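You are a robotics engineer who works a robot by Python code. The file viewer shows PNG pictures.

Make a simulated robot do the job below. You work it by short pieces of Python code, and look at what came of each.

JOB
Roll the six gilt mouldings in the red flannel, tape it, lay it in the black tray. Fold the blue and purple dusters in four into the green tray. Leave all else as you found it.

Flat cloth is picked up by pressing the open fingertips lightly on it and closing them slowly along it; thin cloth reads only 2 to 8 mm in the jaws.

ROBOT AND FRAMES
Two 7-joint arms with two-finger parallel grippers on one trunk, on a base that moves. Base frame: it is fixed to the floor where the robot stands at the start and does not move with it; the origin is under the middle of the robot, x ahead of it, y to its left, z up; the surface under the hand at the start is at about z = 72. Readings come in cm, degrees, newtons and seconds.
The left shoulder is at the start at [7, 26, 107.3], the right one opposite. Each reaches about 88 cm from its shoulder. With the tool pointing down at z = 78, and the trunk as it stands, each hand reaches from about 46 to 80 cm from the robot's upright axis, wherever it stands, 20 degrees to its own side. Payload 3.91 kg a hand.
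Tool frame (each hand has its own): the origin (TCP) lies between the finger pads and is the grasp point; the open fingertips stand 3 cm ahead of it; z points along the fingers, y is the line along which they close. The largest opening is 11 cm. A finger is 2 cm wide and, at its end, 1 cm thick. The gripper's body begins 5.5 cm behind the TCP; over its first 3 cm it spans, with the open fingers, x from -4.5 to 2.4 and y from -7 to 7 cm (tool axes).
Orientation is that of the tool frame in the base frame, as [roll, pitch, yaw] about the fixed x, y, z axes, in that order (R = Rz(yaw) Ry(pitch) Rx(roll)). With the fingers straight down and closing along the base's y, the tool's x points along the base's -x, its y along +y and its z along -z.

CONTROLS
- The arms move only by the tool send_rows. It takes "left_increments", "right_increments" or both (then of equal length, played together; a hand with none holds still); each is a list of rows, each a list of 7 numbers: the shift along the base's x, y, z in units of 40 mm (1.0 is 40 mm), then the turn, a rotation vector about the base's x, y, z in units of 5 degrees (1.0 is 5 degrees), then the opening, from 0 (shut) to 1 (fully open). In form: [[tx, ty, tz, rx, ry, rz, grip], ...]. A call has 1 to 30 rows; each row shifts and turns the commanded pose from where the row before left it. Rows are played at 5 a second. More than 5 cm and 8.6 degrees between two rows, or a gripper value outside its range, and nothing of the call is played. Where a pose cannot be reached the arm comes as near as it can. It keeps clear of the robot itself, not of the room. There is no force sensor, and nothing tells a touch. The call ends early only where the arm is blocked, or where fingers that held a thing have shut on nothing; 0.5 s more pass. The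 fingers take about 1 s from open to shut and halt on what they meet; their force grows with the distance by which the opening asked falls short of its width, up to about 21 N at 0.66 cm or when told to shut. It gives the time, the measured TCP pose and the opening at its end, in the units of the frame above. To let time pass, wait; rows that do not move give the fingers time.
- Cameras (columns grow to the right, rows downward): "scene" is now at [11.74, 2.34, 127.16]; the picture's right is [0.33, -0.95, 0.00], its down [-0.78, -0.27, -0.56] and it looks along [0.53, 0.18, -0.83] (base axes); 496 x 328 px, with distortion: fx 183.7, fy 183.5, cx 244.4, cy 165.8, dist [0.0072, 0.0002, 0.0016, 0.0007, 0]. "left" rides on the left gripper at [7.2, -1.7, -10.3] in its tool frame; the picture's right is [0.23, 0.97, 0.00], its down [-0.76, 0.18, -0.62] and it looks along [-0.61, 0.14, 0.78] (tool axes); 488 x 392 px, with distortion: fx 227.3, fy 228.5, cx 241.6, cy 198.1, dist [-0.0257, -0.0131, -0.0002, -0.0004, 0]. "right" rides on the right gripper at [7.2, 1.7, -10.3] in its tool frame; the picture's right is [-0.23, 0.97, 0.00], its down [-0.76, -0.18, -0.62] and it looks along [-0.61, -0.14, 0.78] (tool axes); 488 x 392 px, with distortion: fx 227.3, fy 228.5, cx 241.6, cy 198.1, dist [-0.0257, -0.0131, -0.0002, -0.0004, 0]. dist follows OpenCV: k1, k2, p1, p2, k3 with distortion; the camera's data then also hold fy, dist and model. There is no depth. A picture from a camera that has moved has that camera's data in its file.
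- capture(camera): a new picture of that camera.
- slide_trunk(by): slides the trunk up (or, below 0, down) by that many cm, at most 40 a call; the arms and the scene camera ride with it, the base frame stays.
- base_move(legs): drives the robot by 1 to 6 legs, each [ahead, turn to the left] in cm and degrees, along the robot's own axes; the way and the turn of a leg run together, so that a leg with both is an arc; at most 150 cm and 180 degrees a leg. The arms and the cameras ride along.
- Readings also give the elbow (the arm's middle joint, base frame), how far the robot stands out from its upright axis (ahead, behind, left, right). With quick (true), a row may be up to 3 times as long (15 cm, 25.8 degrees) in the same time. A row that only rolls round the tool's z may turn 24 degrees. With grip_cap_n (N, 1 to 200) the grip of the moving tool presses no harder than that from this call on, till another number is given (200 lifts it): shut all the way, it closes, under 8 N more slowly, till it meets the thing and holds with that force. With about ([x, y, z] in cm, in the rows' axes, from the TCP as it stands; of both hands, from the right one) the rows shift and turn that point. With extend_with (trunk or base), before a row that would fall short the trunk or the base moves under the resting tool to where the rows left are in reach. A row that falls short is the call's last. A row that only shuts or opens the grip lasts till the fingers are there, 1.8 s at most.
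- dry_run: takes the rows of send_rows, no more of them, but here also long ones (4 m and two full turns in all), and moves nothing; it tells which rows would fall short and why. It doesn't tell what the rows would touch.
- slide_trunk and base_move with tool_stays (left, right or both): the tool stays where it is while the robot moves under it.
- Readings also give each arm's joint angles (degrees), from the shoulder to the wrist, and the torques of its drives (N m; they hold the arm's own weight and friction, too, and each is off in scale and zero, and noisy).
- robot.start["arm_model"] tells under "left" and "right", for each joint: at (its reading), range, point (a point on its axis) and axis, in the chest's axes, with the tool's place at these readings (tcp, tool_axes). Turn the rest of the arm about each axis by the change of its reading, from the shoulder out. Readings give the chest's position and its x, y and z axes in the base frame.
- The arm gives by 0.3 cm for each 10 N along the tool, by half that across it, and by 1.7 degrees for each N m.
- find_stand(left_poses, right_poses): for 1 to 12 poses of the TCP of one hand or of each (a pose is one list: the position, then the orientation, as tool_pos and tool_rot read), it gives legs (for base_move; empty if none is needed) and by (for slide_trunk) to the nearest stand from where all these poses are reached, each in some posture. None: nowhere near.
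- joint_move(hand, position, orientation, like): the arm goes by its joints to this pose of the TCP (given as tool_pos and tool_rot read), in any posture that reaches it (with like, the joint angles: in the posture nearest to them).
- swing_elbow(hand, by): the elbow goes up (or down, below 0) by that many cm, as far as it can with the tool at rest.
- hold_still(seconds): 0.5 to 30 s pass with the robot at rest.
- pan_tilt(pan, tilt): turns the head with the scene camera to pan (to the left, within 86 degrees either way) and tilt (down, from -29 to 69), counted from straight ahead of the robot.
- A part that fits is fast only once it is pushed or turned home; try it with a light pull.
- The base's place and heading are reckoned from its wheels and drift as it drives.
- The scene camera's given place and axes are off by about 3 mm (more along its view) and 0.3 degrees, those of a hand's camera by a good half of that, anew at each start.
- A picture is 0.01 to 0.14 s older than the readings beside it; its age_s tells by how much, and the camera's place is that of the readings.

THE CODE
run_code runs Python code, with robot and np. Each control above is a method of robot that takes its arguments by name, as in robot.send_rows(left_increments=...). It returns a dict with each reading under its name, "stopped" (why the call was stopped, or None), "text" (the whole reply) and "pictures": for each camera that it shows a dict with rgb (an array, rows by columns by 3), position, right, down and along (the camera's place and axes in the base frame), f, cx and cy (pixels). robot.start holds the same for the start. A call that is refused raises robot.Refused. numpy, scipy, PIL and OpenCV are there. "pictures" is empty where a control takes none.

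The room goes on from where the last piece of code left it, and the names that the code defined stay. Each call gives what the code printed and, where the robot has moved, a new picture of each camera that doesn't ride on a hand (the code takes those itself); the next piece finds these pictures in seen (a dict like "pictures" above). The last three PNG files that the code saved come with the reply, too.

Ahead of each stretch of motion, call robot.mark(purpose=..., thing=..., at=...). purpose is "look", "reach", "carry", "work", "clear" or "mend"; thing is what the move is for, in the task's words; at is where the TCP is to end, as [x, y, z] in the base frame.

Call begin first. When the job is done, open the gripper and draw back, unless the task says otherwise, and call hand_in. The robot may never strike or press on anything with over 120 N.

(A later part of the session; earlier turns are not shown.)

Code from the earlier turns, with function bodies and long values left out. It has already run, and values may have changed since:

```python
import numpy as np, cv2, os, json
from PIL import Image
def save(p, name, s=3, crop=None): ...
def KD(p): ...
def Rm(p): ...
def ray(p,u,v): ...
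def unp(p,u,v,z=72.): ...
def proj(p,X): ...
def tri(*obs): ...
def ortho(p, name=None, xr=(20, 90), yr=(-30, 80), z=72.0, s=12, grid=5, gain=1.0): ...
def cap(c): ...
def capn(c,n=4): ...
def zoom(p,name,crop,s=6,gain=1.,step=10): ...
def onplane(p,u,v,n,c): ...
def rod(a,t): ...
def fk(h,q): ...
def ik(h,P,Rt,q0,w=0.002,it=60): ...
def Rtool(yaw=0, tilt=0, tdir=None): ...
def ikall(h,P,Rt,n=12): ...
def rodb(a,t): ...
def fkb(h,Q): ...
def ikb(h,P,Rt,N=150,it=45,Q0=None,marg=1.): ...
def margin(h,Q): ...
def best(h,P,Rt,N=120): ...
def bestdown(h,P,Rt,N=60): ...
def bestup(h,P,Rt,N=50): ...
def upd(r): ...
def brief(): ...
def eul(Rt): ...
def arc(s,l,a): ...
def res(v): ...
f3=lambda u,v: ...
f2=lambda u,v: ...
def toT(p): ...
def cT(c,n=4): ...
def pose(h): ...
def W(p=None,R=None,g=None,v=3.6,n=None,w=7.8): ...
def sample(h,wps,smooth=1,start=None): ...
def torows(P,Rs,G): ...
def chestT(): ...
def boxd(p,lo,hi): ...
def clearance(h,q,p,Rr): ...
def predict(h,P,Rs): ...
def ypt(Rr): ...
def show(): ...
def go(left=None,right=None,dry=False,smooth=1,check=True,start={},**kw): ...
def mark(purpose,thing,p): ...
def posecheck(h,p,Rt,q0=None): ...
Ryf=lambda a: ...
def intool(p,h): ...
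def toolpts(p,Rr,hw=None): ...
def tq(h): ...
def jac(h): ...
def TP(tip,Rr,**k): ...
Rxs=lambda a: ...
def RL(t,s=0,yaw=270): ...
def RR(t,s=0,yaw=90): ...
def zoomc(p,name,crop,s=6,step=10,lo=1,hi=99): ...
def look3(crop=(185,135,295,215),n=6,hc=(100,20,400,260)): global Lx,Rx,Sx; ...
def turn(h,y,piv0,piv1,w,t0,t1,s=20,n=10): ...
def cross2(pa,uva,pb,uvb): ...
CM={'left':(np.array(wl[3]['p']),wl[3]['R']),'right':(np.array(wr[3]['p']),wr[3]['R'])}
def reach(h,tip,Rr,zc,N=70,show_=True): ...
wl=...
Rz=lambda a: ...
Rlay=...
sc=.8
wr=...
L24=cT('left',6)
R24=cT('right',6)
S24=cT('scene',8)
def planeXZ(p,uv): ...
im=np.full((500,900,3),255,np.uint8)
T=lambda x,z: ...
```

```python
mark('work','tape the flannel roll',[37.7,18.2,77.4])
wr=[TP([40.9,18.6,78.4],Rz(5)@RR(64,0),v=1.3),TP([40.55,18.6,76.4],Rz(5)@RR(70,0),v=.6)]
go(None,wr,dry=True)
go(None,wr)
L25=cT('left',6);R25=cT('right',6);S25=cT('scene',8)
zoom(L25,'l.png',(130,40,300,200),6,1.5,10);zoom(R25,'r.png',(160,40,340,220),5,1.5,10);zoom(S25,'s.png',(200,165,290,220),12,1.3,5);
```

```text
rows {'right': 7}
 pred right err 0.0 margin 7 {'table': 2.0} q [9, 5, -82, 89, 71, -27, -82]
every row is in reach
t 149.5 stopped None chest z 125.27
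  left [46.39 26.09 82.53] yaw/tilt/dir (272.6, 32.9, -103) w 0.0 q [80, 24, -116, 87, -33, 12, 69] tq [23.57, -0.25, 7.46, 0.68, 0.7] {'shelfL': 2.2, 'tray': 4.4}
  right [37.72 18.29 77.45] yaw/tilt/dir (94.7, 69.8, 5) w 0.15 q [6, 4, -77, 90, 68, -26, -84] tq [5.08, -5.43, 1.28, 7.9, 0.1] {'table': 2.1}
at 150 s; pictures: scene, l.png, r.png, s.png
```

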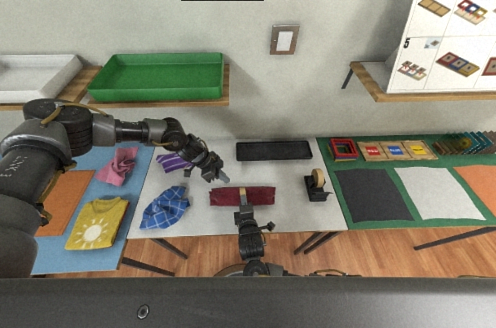

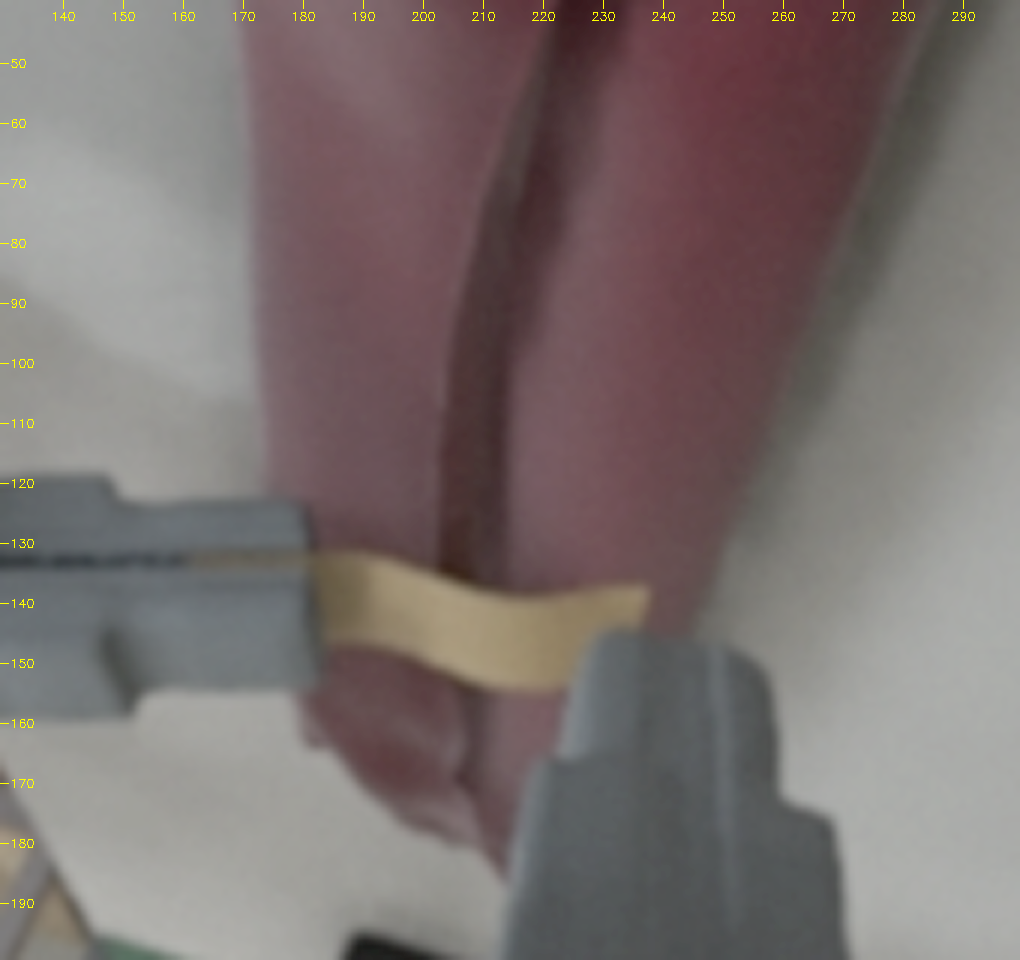

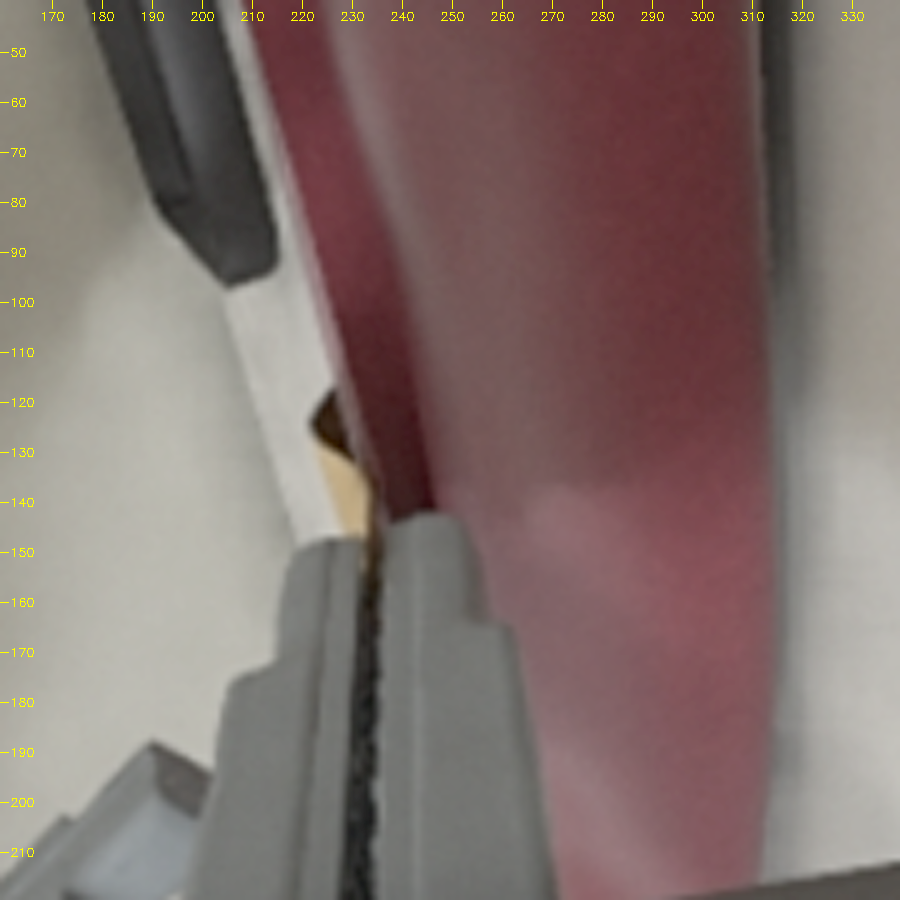

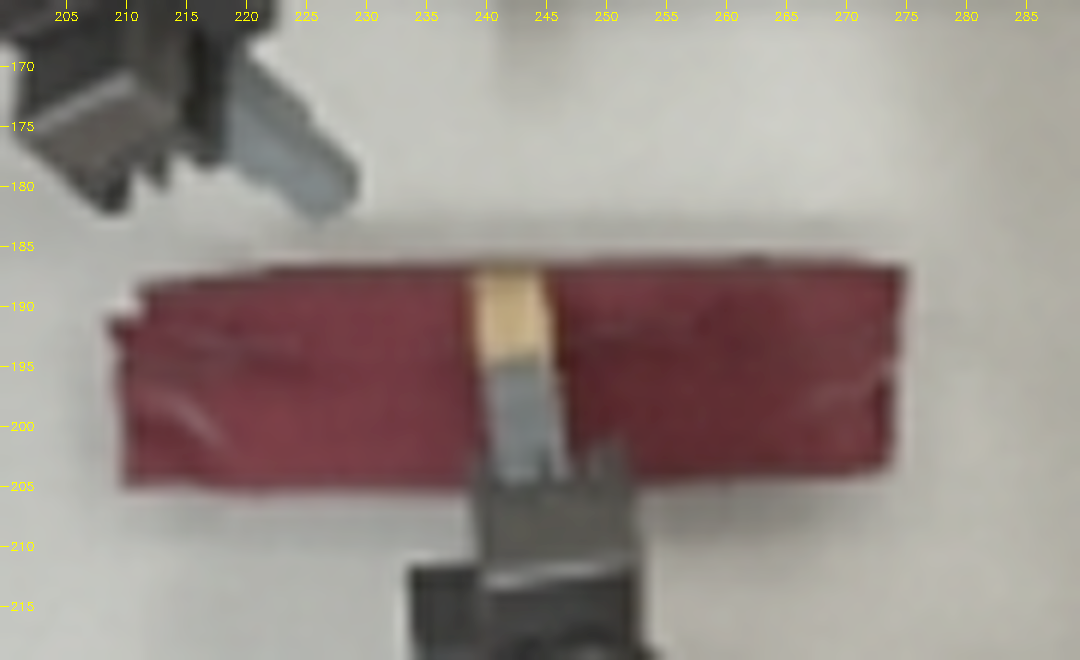

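```python
Rp=RL(-6,12)
wl=[TP([44.9,19.6,78.2],RL(-6,18),v=2),TP([44.6,18.9,76.4],Rp,v=1),TP([44.55,18.9,75.0],Rp,v=.4),W(n=2)]
go(wl,None,dry=True)
mark('work','press the tape on the flannel',[44.9,19.5,78])
go(wl,None)
CM['left']=(np.array(wl[2]['p']),Rp);print('cmd',CM['left'][0],'give',pose('left')[0]-CM['left'][0])
L26=cT('left',4);R26=cT('right',4)
zoom(L26,'l.png',(130,40,340,220),5,1.5,10);zoom(R26,'r.png',(160,40,340,220),5,1.5,10);
```

```text
rows {'left': 12}
 pred left err 0.0 margin 25 {'shelfL': 2.0, 'tray': 4.2} q [80, 3, -121, 76, -47, 6, 78]
every row is in reach
t 152.0 stopped None chest z 125.38
  left [44.82 19.48 78.48] yaw/tilt/dir (270.6, 13.4, -116) w 0.0 q [80, 3, -121, 76, -47, 6, 78] tq [19.32, 0.14, 3.26, -0.32, -0.31] {'shelfL': 3.7}
  right [37.68 18.35 77.48] yaw/tilt/dir (94.9, 70.3, 5) w 0.15 q [6, 4, -78, 89, 68, -25, -83] tq [4.01, -5.7, 0.91, 8.18, 0.27] {'table': 2.1}
cmd [44.86 19.52 77.92] give [-0.03 -0.05  0.56]
at 153 s; pictures: scene, l.png, r.png
```

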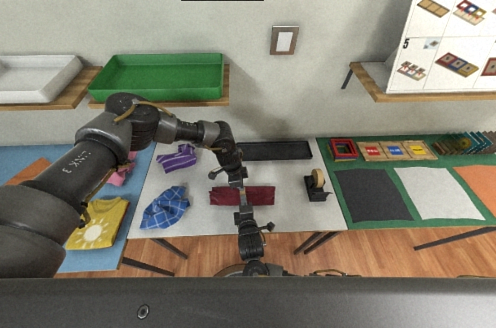

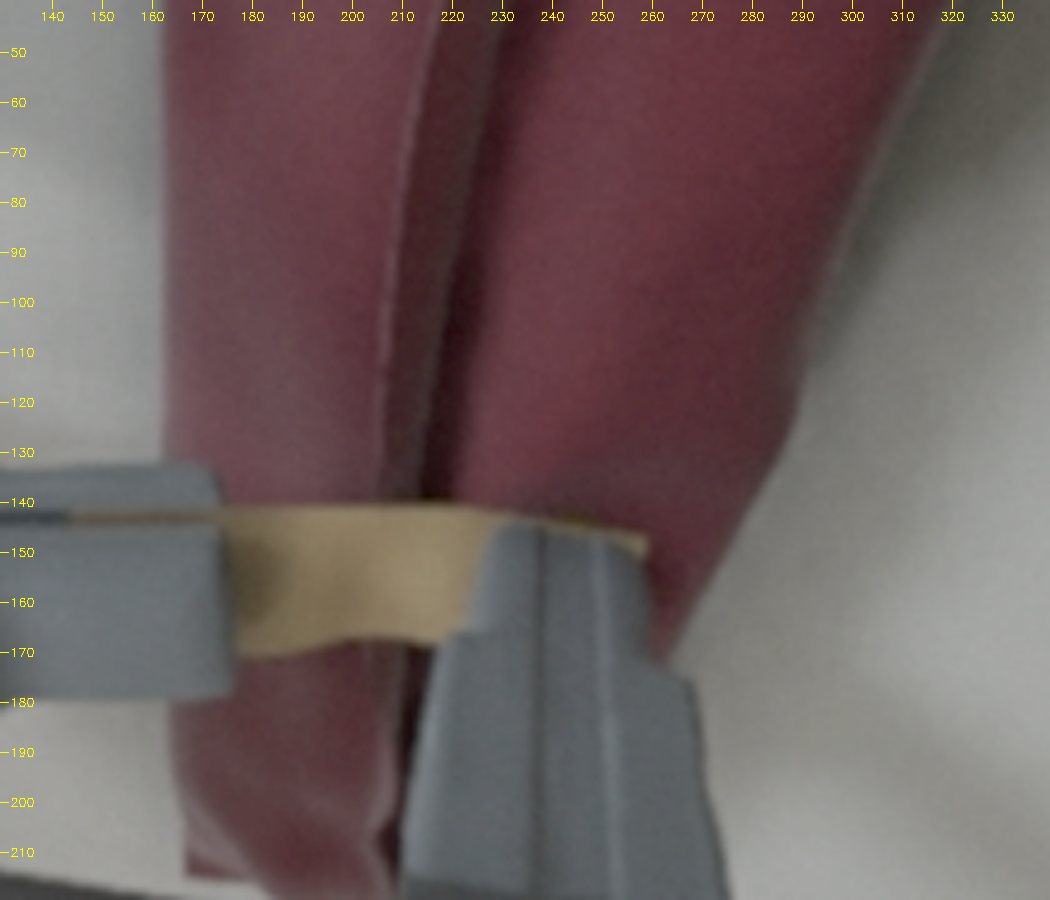

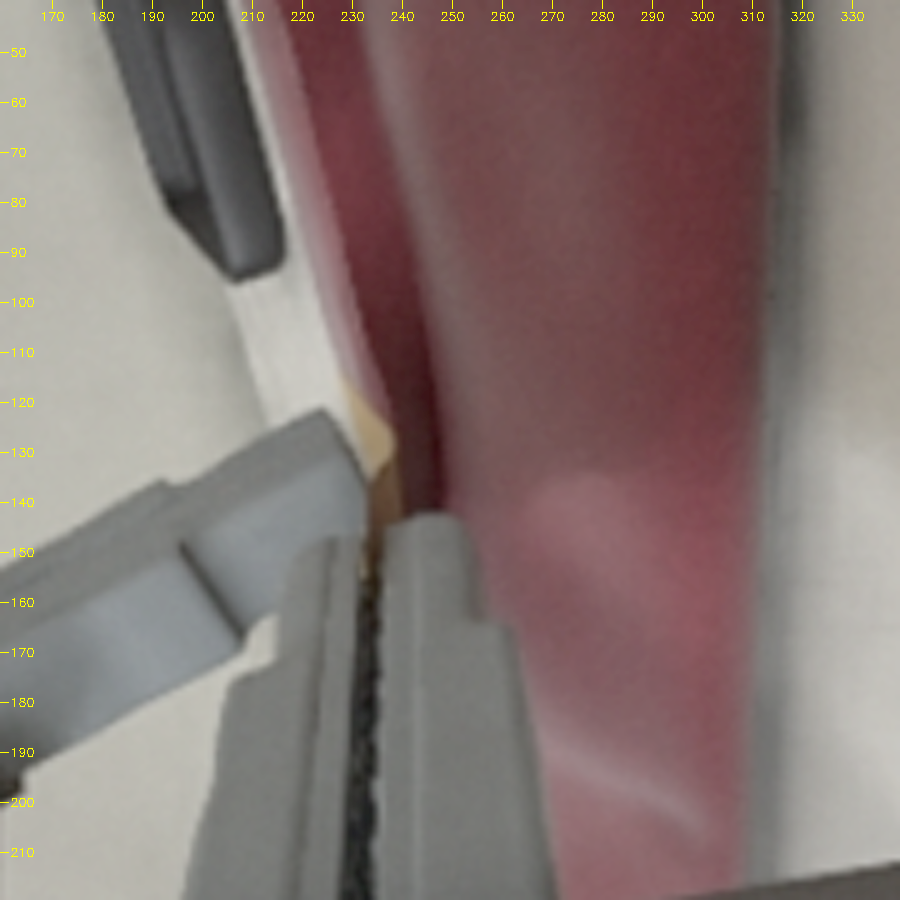

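```python
mark('clear','tape strip',[33,16,80])
Rr_=Rz(5)@RR(70,0)
wr=[W(g=1.3),W(n=1),TP([38.0,18.4,77.0],Rr_,v=.8),TP([36,16,79],Rz(5)@RR(66,3),v=1.5)]
go(None,wr,smooth=0)
L27=cT('left',4);R27=cT('right',4)
zoom(L27,'l.png',(130,40,340,220),5,1.5,10);zoom(R27,'r.png',(160,40,380,220),5,1.5,10);
```

```text
t 155.3 stopped None chest z 125.26
  left [44.89 19.5  78.47] yaw/tilt/dir (270.6, 13.4, -116) w 0.0 q [80, 3, -121, 76, -47, 6, 78] tq [19.21, -0.79, 2.92, -0.22, -0.36] {'shelfL': 3.6}
  right [33.26 15.63 80.23] yaw/tilt/dir (96.8, 65.9, 8) w 1.26 q [0, 10, -76, 107, 69, -29, -95] tq [3.1, -4.55, 0.89, 7.24, -0.18] {}
at 155 s; pictures: scene, l.png, r.png
```

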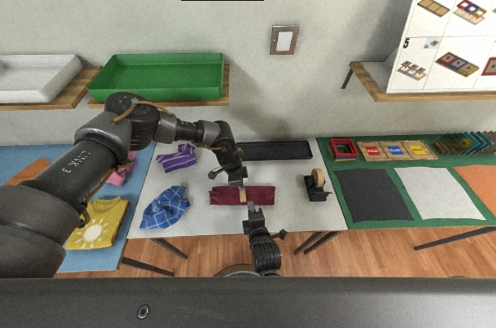

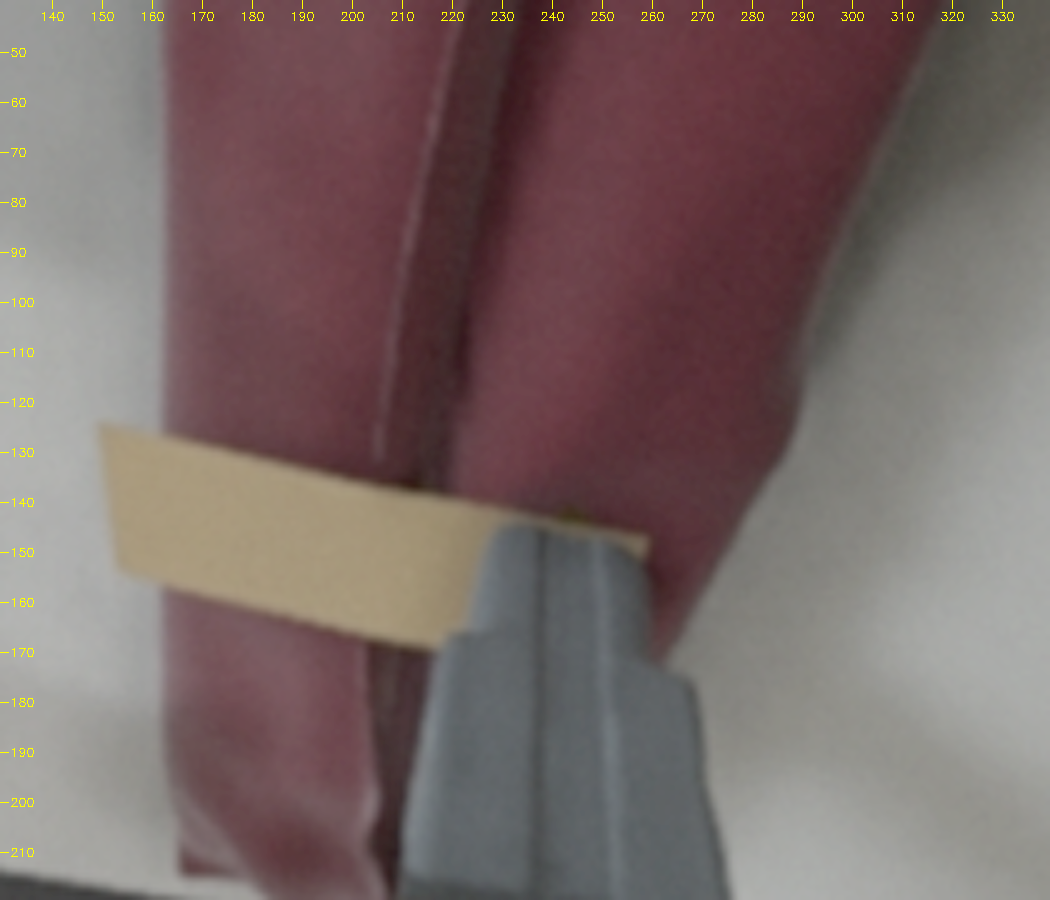

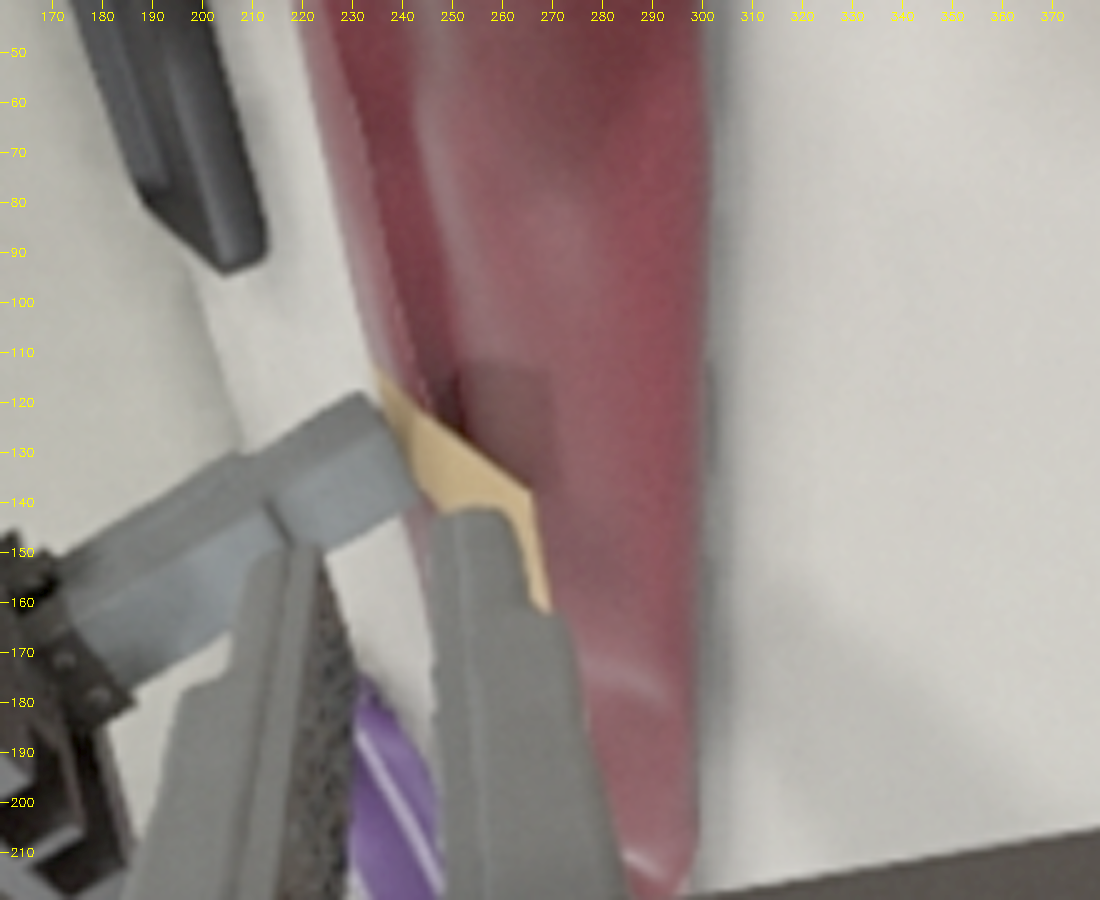

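```python
mark('work','press the tape on the flap',[41.6,19.6,77.5])
Rp2=RL(6,12)
wl=[TP([44.5,18.9,76.3],Rp,v=.8),TP([42.0,19.0,76.5],Rp2,v=1.3),TP([41.9,19.0,74.6],Rp2,v=.45),W(n=2)]
go(wl,None,start={'left':CM['left']})
CM['left']=(np.array(wl[2]['p']),Rp2);print('give',pose('left')[0]-CM['left'][0])
L28=cT('left',4);R28=cT('right',4)
zoom(L28,'l.png',(150,40,360,220),5,1.5,10);zoom(R28,'r.png',(160,40,380,220),5,1.5,10);
```

```text
t 157.8 stopped None chest z 125.26
  left [41.64 19.67 77.6 ] yaw/tilt/dir (269.3, 13.6, -65) w 0.0 q [80, 5, -123, 91, -43, -16, 85] tq [22.23, -1.05, 5.69, 1.03, 0.18] {}
  right [33.33 15.61 80.21] yaw/tilt/dir (96.8, 65.9, 8) w 1.26 q [0, 10, -76, 107, 69, -29, -95] tq [2.75, -3.78, 0.94, 7.73, -0.29] {}
give [0.05 0.05 0.08]
at 158 s; pictures: scene, l.png, r.png
```

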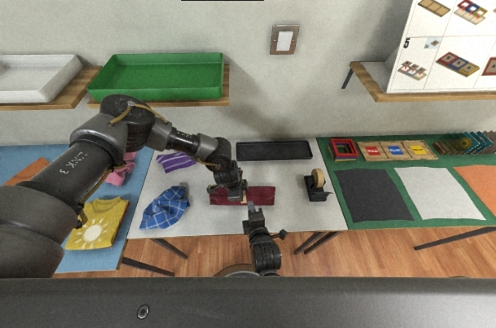

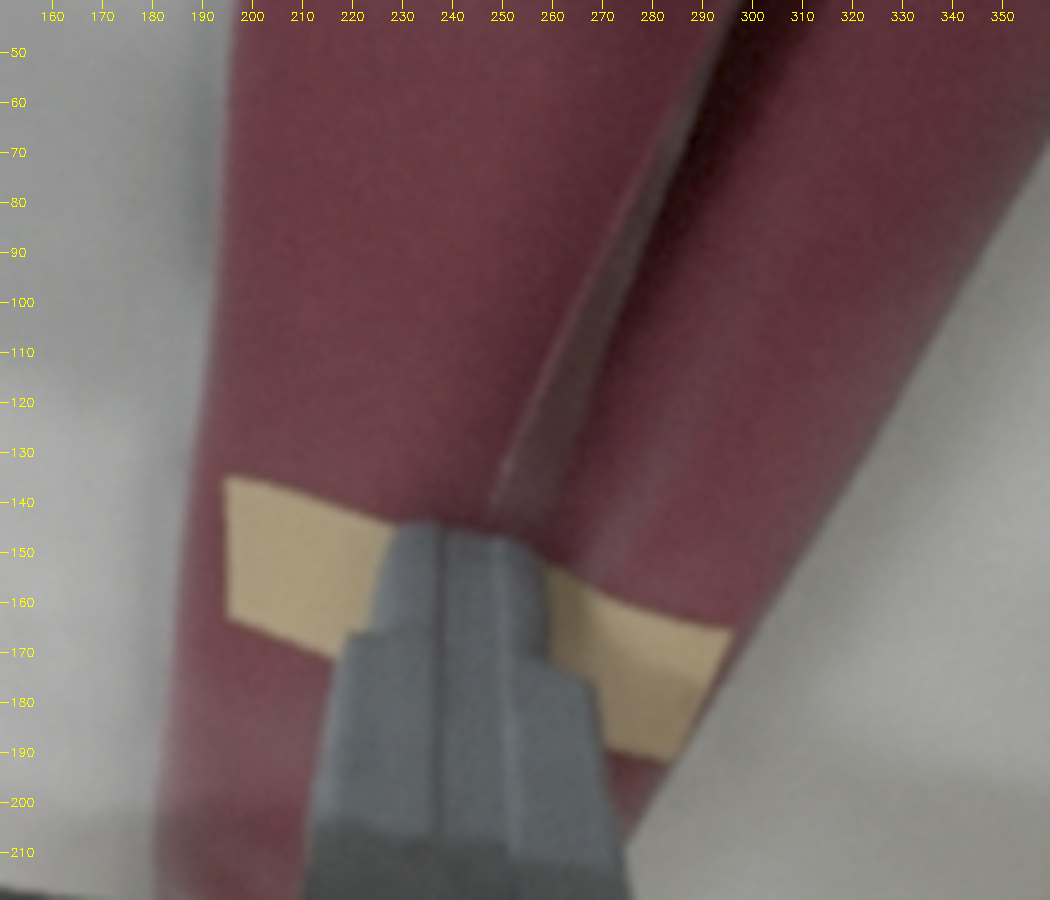

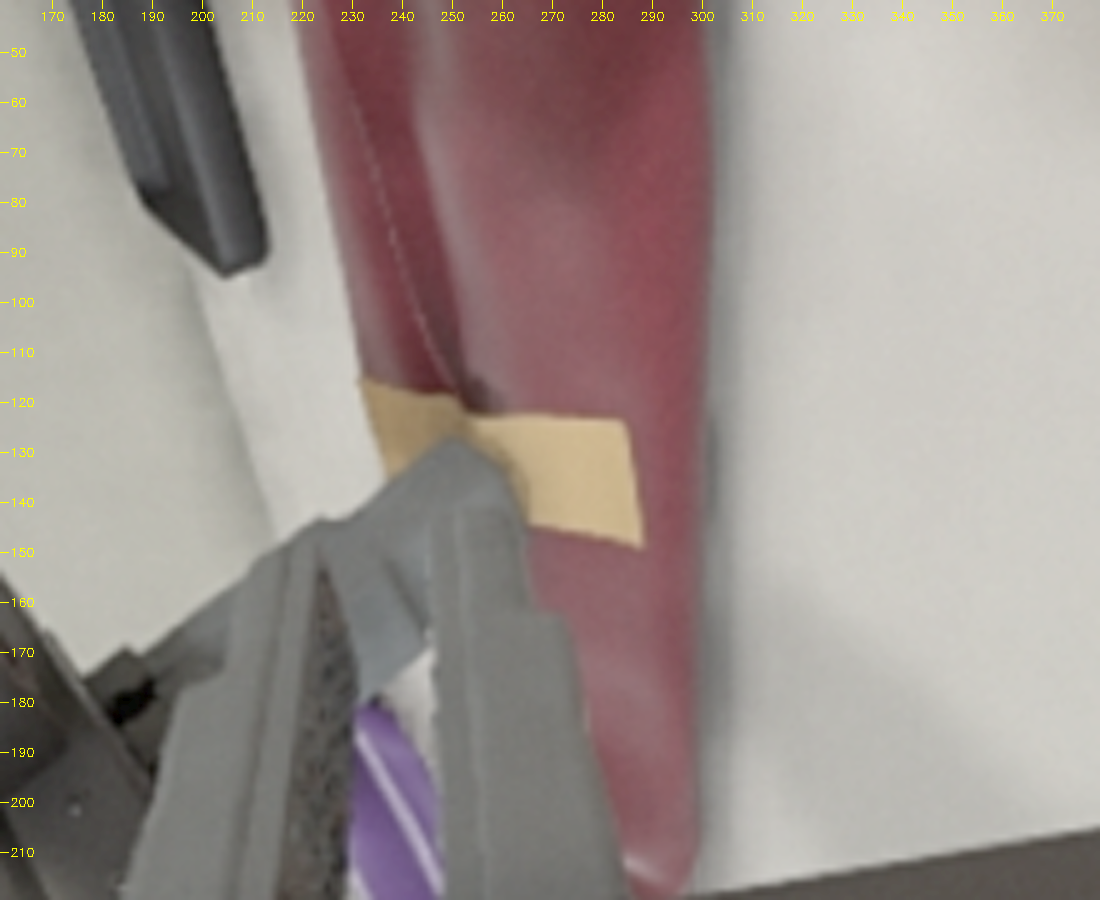

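```python
import inspect
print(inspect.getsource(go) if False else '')
show()
Lx=cT('left',3); Rx=cT('right',3); Sx=cT('scene',3)
print(type(Lx), Lx.keys() if hasattr(Lx,'keys') else None)
save(Lx,'L.png'); save(Rx,'R.png'); save(Sx,'S.png')
print(CM)
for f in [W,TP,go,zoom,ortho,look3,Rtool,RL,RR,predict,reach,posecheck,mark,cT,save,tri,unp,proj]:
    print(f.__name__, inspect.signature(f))
```

```text
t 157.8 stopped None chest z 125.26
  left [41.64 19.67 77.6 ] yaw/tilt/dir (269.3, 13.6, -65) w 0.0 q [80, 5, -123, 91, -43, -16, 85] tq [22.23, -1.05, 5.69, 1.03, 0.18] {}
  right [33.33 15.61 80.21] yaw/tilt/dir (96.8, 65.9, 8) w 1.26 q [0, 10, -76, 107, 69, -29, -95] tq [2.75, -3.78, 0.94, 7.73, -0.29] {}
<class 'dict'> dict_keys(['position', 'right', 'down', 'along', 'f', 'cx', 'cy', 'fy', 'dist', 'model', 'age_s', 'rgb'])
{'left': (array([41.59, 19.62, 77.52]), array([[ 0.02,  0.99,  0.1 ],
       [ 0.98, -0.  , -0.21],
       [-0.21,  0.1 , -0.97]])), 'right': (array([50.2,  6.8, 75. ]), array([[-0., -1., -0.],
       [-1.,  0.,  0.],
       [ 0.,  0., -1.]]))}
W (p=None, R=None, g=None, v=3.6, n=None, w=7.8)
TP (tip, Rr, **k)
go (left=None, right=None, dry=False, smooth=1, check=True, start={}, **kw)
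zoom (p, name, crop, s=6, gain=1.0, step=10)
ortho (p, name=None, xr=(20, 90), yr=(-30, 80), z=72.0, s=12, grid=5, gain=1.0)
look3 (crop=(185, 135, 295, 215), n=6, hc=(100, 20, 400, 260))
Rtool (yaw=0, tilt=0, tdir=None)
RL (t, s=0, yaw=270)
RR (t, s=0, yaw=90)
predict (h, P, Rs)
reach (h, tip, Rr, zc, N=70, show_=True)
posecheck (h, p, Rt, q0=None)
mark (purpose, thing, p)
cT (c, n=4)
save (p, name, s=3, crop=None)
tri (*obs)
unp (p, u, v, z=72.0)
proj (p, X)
at 162 s; pictures: L.png, R.png, S.png
```

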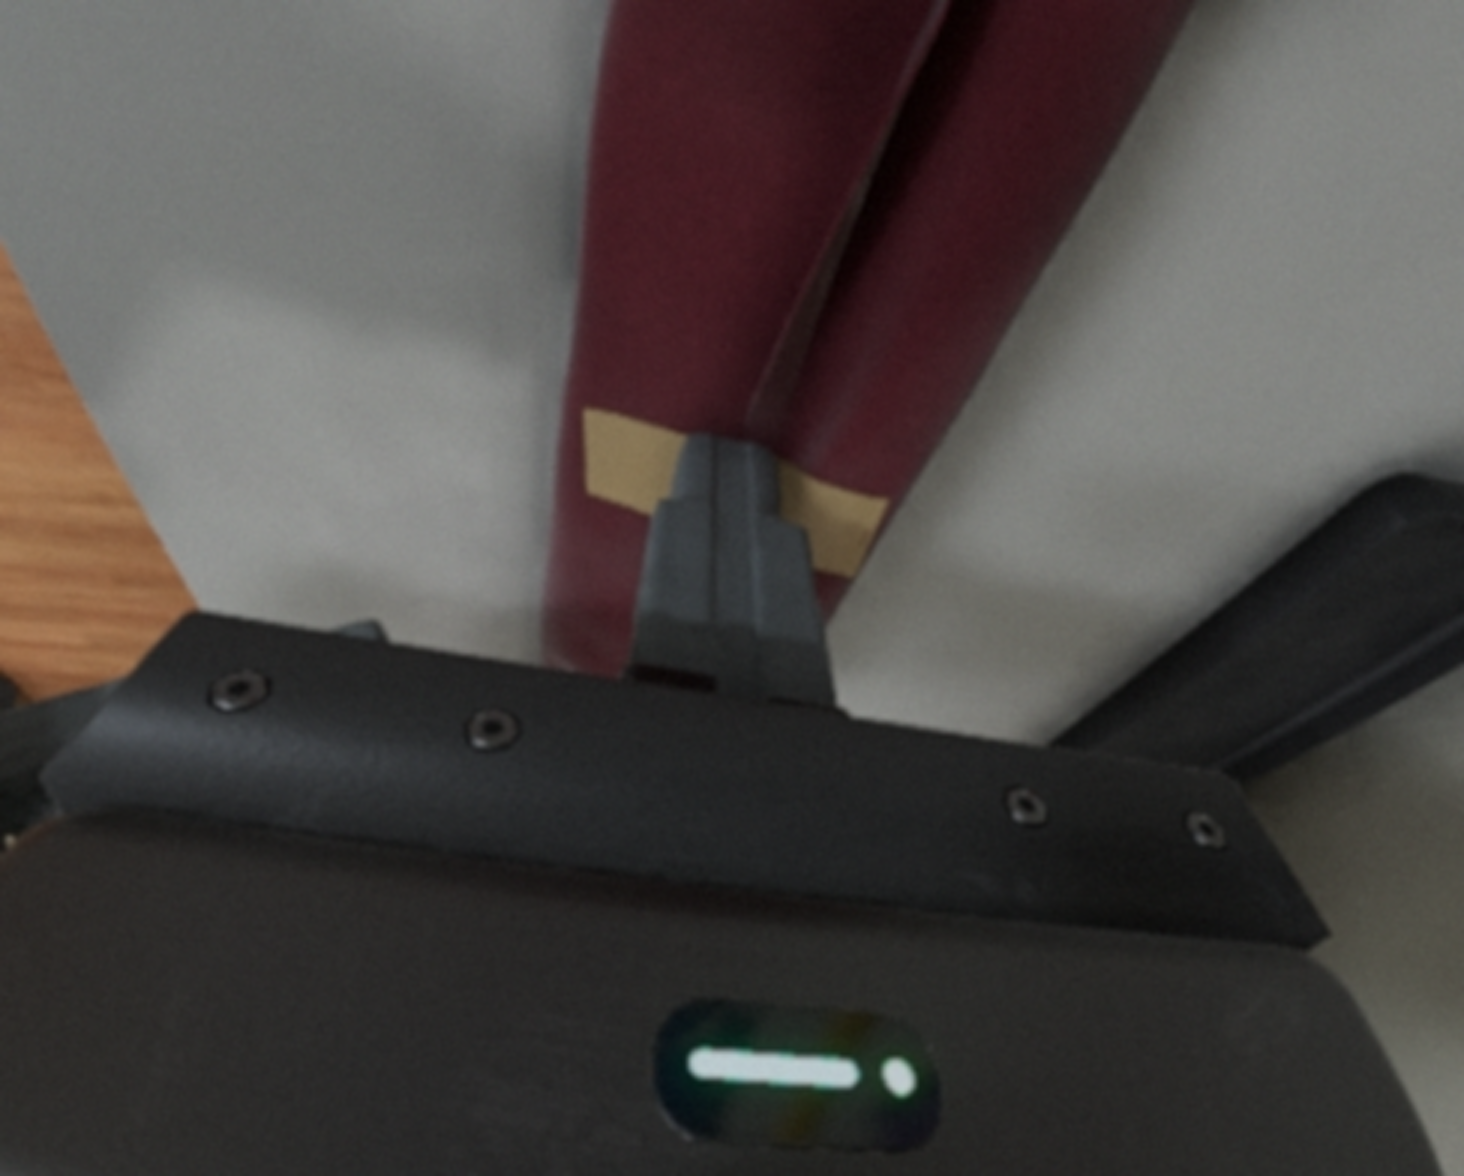

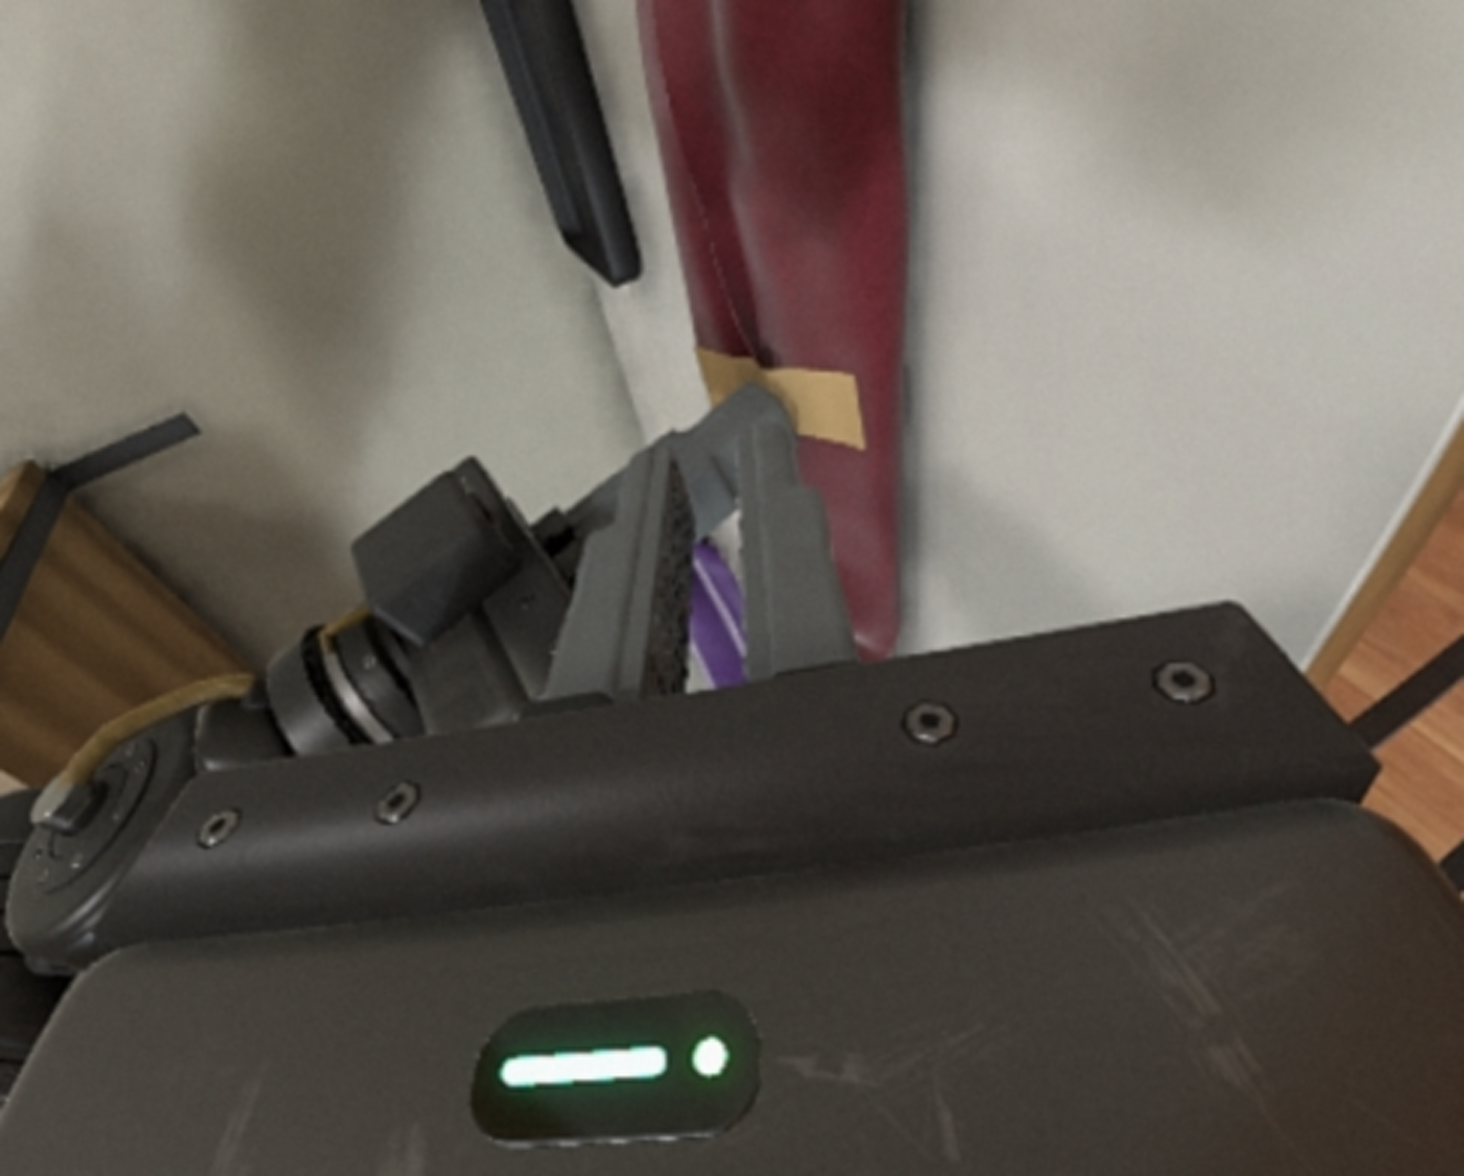

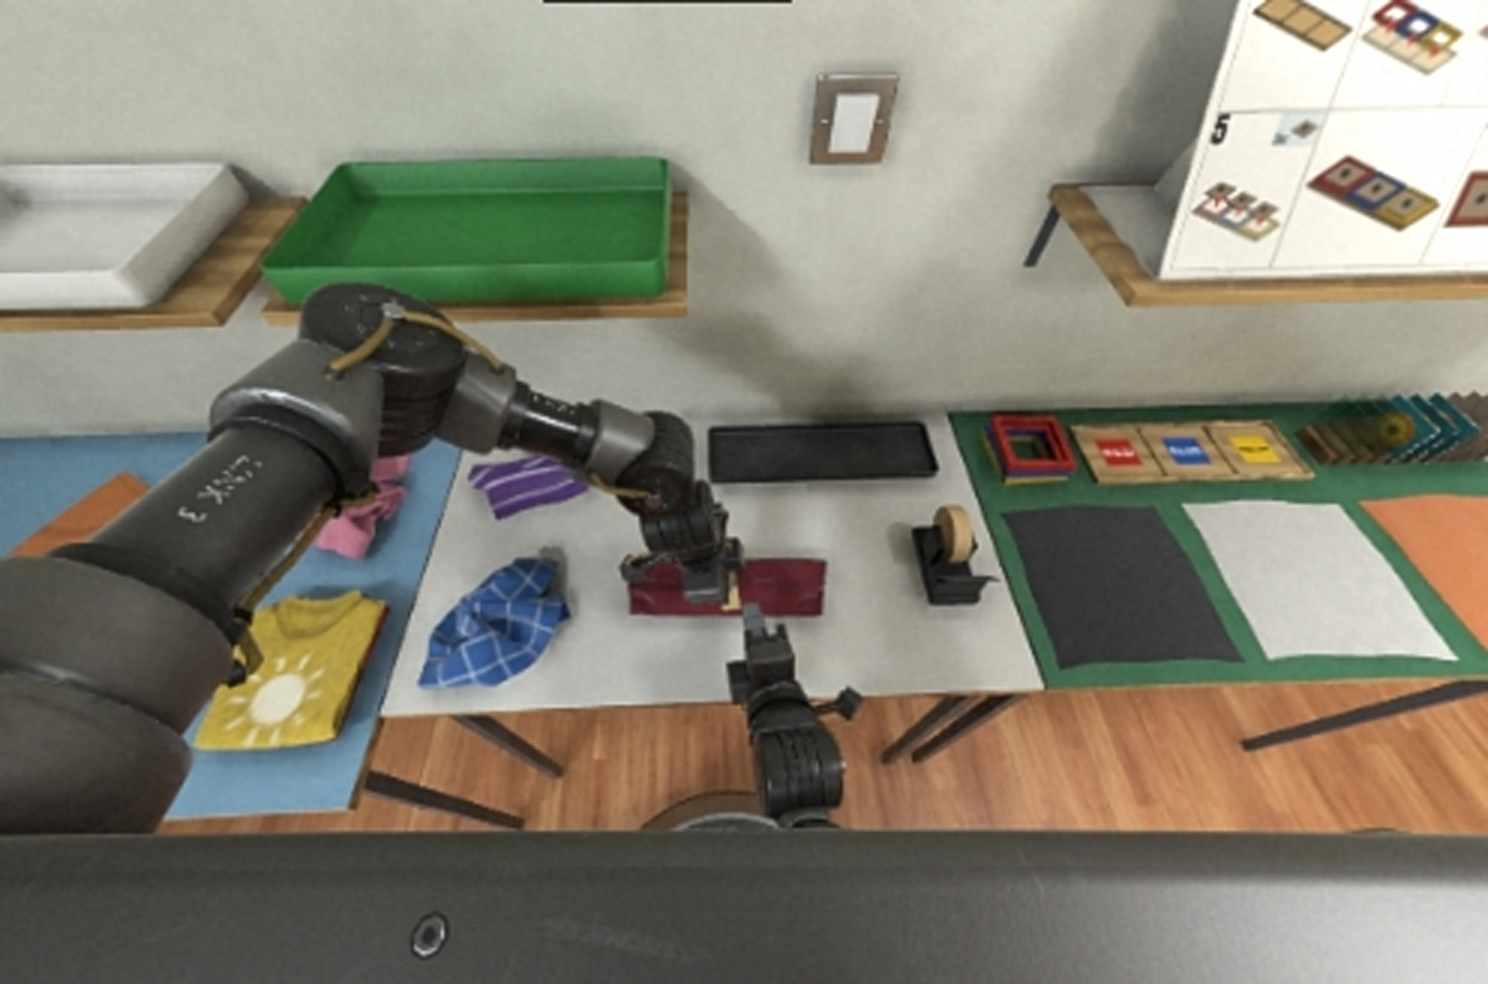

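```python
def px(u,v,s=3): return (u+0.5)/s-0.5,(v+0.5)/s-0.5
print(tri((Lx,*px(583,408)),(Rx,*px(865,449))))
print(tri((Lx,*px(590,492)),(Rx,*px(853,373))))
print(tri((Lx,*px(851,578)),(Rx,*px(697,347))))
zoom(Lx,'L.png',(170,100,320,220),s=8,gain=1.6)
zoom(Rx,'R.png',(200,80,330,190),s=8,gain=1.3)
```

```text
(array([38.93, 19.35, 73.43]), [0.17, 0.17])
(array([39.24, 16.93, 73.48]), [0.16, 0.16])
(array([45.44, 17.48, 75.76]), [0.09, 0.09])
at 162 s; pictures: L.png, R.png
```

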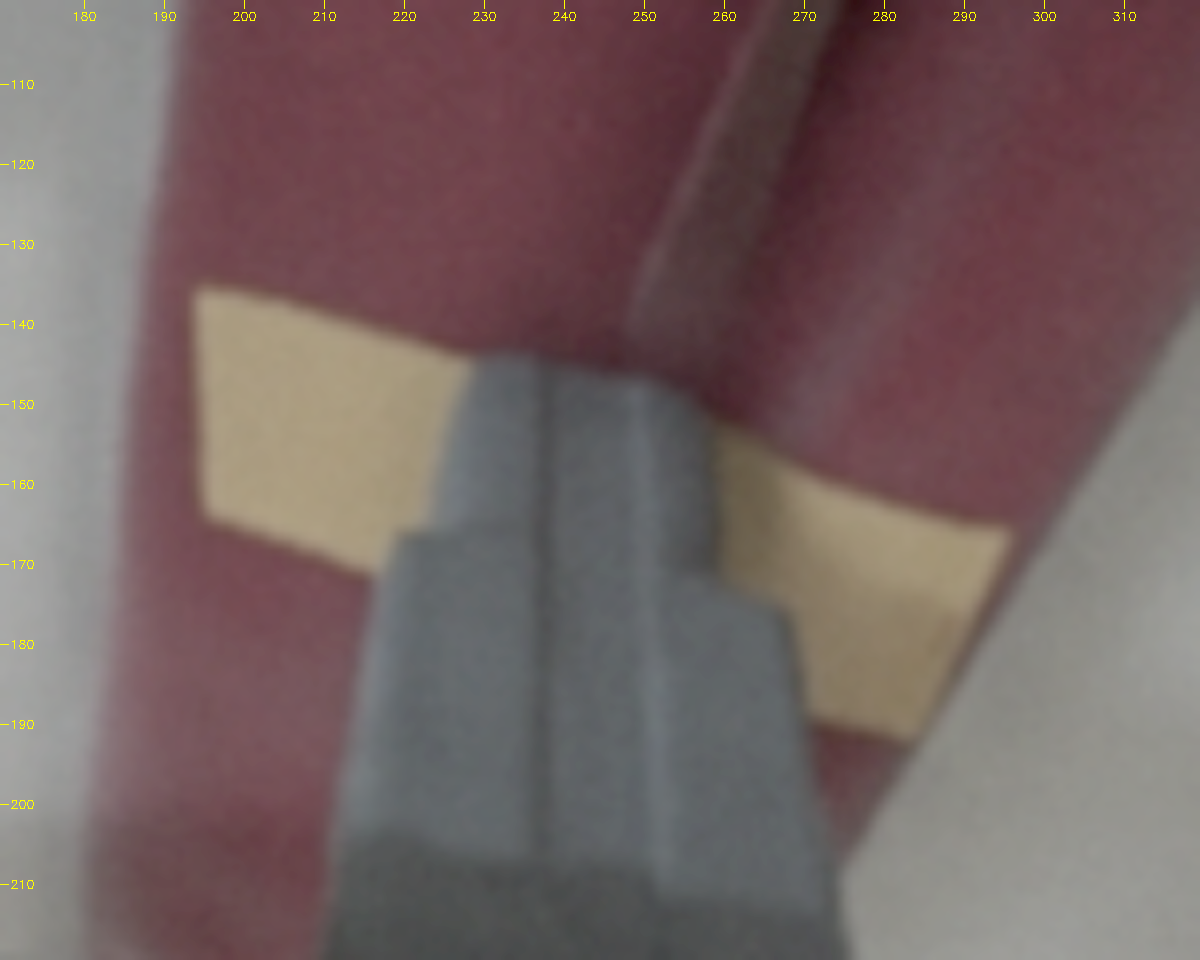

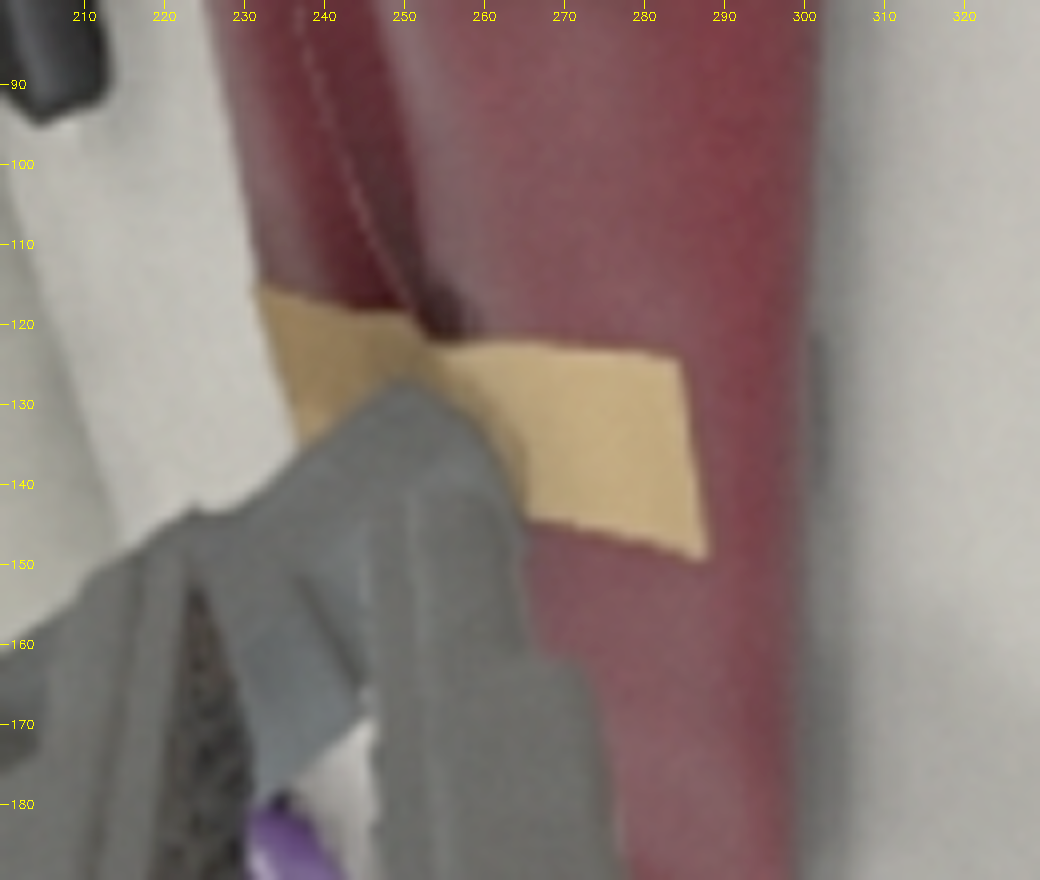

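```python
mark('work','tape strip (press on the flap)',[41.6,19.6,77.1])
p0,R0=CM['left']
p1=p0+0.4*R0[:,2]
r=go([W(p1,R0,0,v=0.25)],None,start={'left':CM['left']})
CM['left']=(p1,R0)
print(pose('left')[0]-p1)
Lx=cT('left',2); Rx=cT('right',2)
zoom(Lx,'L.png',(170,100,320,220),s=6,gain=1.6)
zoom(Rx,'R.png',(200,80,330,190),s=6,gain=1.3)
```

```text
t 162.5 stopped None chest z 125.27
  left [41.71 19.59 77.43] yaw/tilt/dir (269.4, 13.7, -64) w 0.0 q [79, 4, -123, 91, -43, -16, 85] tq [18.43, -1.65, 4.9, 0.55, 0.02] {}
  right [33.31 15.62 80.21] yaw/tilt/dir (96.8, 65.9, 8) w 1.26 q [0, 10, -76, 107, 69, -29, -95] tq [2.8, -3.87, 1.02, 7.71, -0.26] {}
[0.07 0.05 0.3 ]
at 163 s; pictures: scene, L.png, R.png
```

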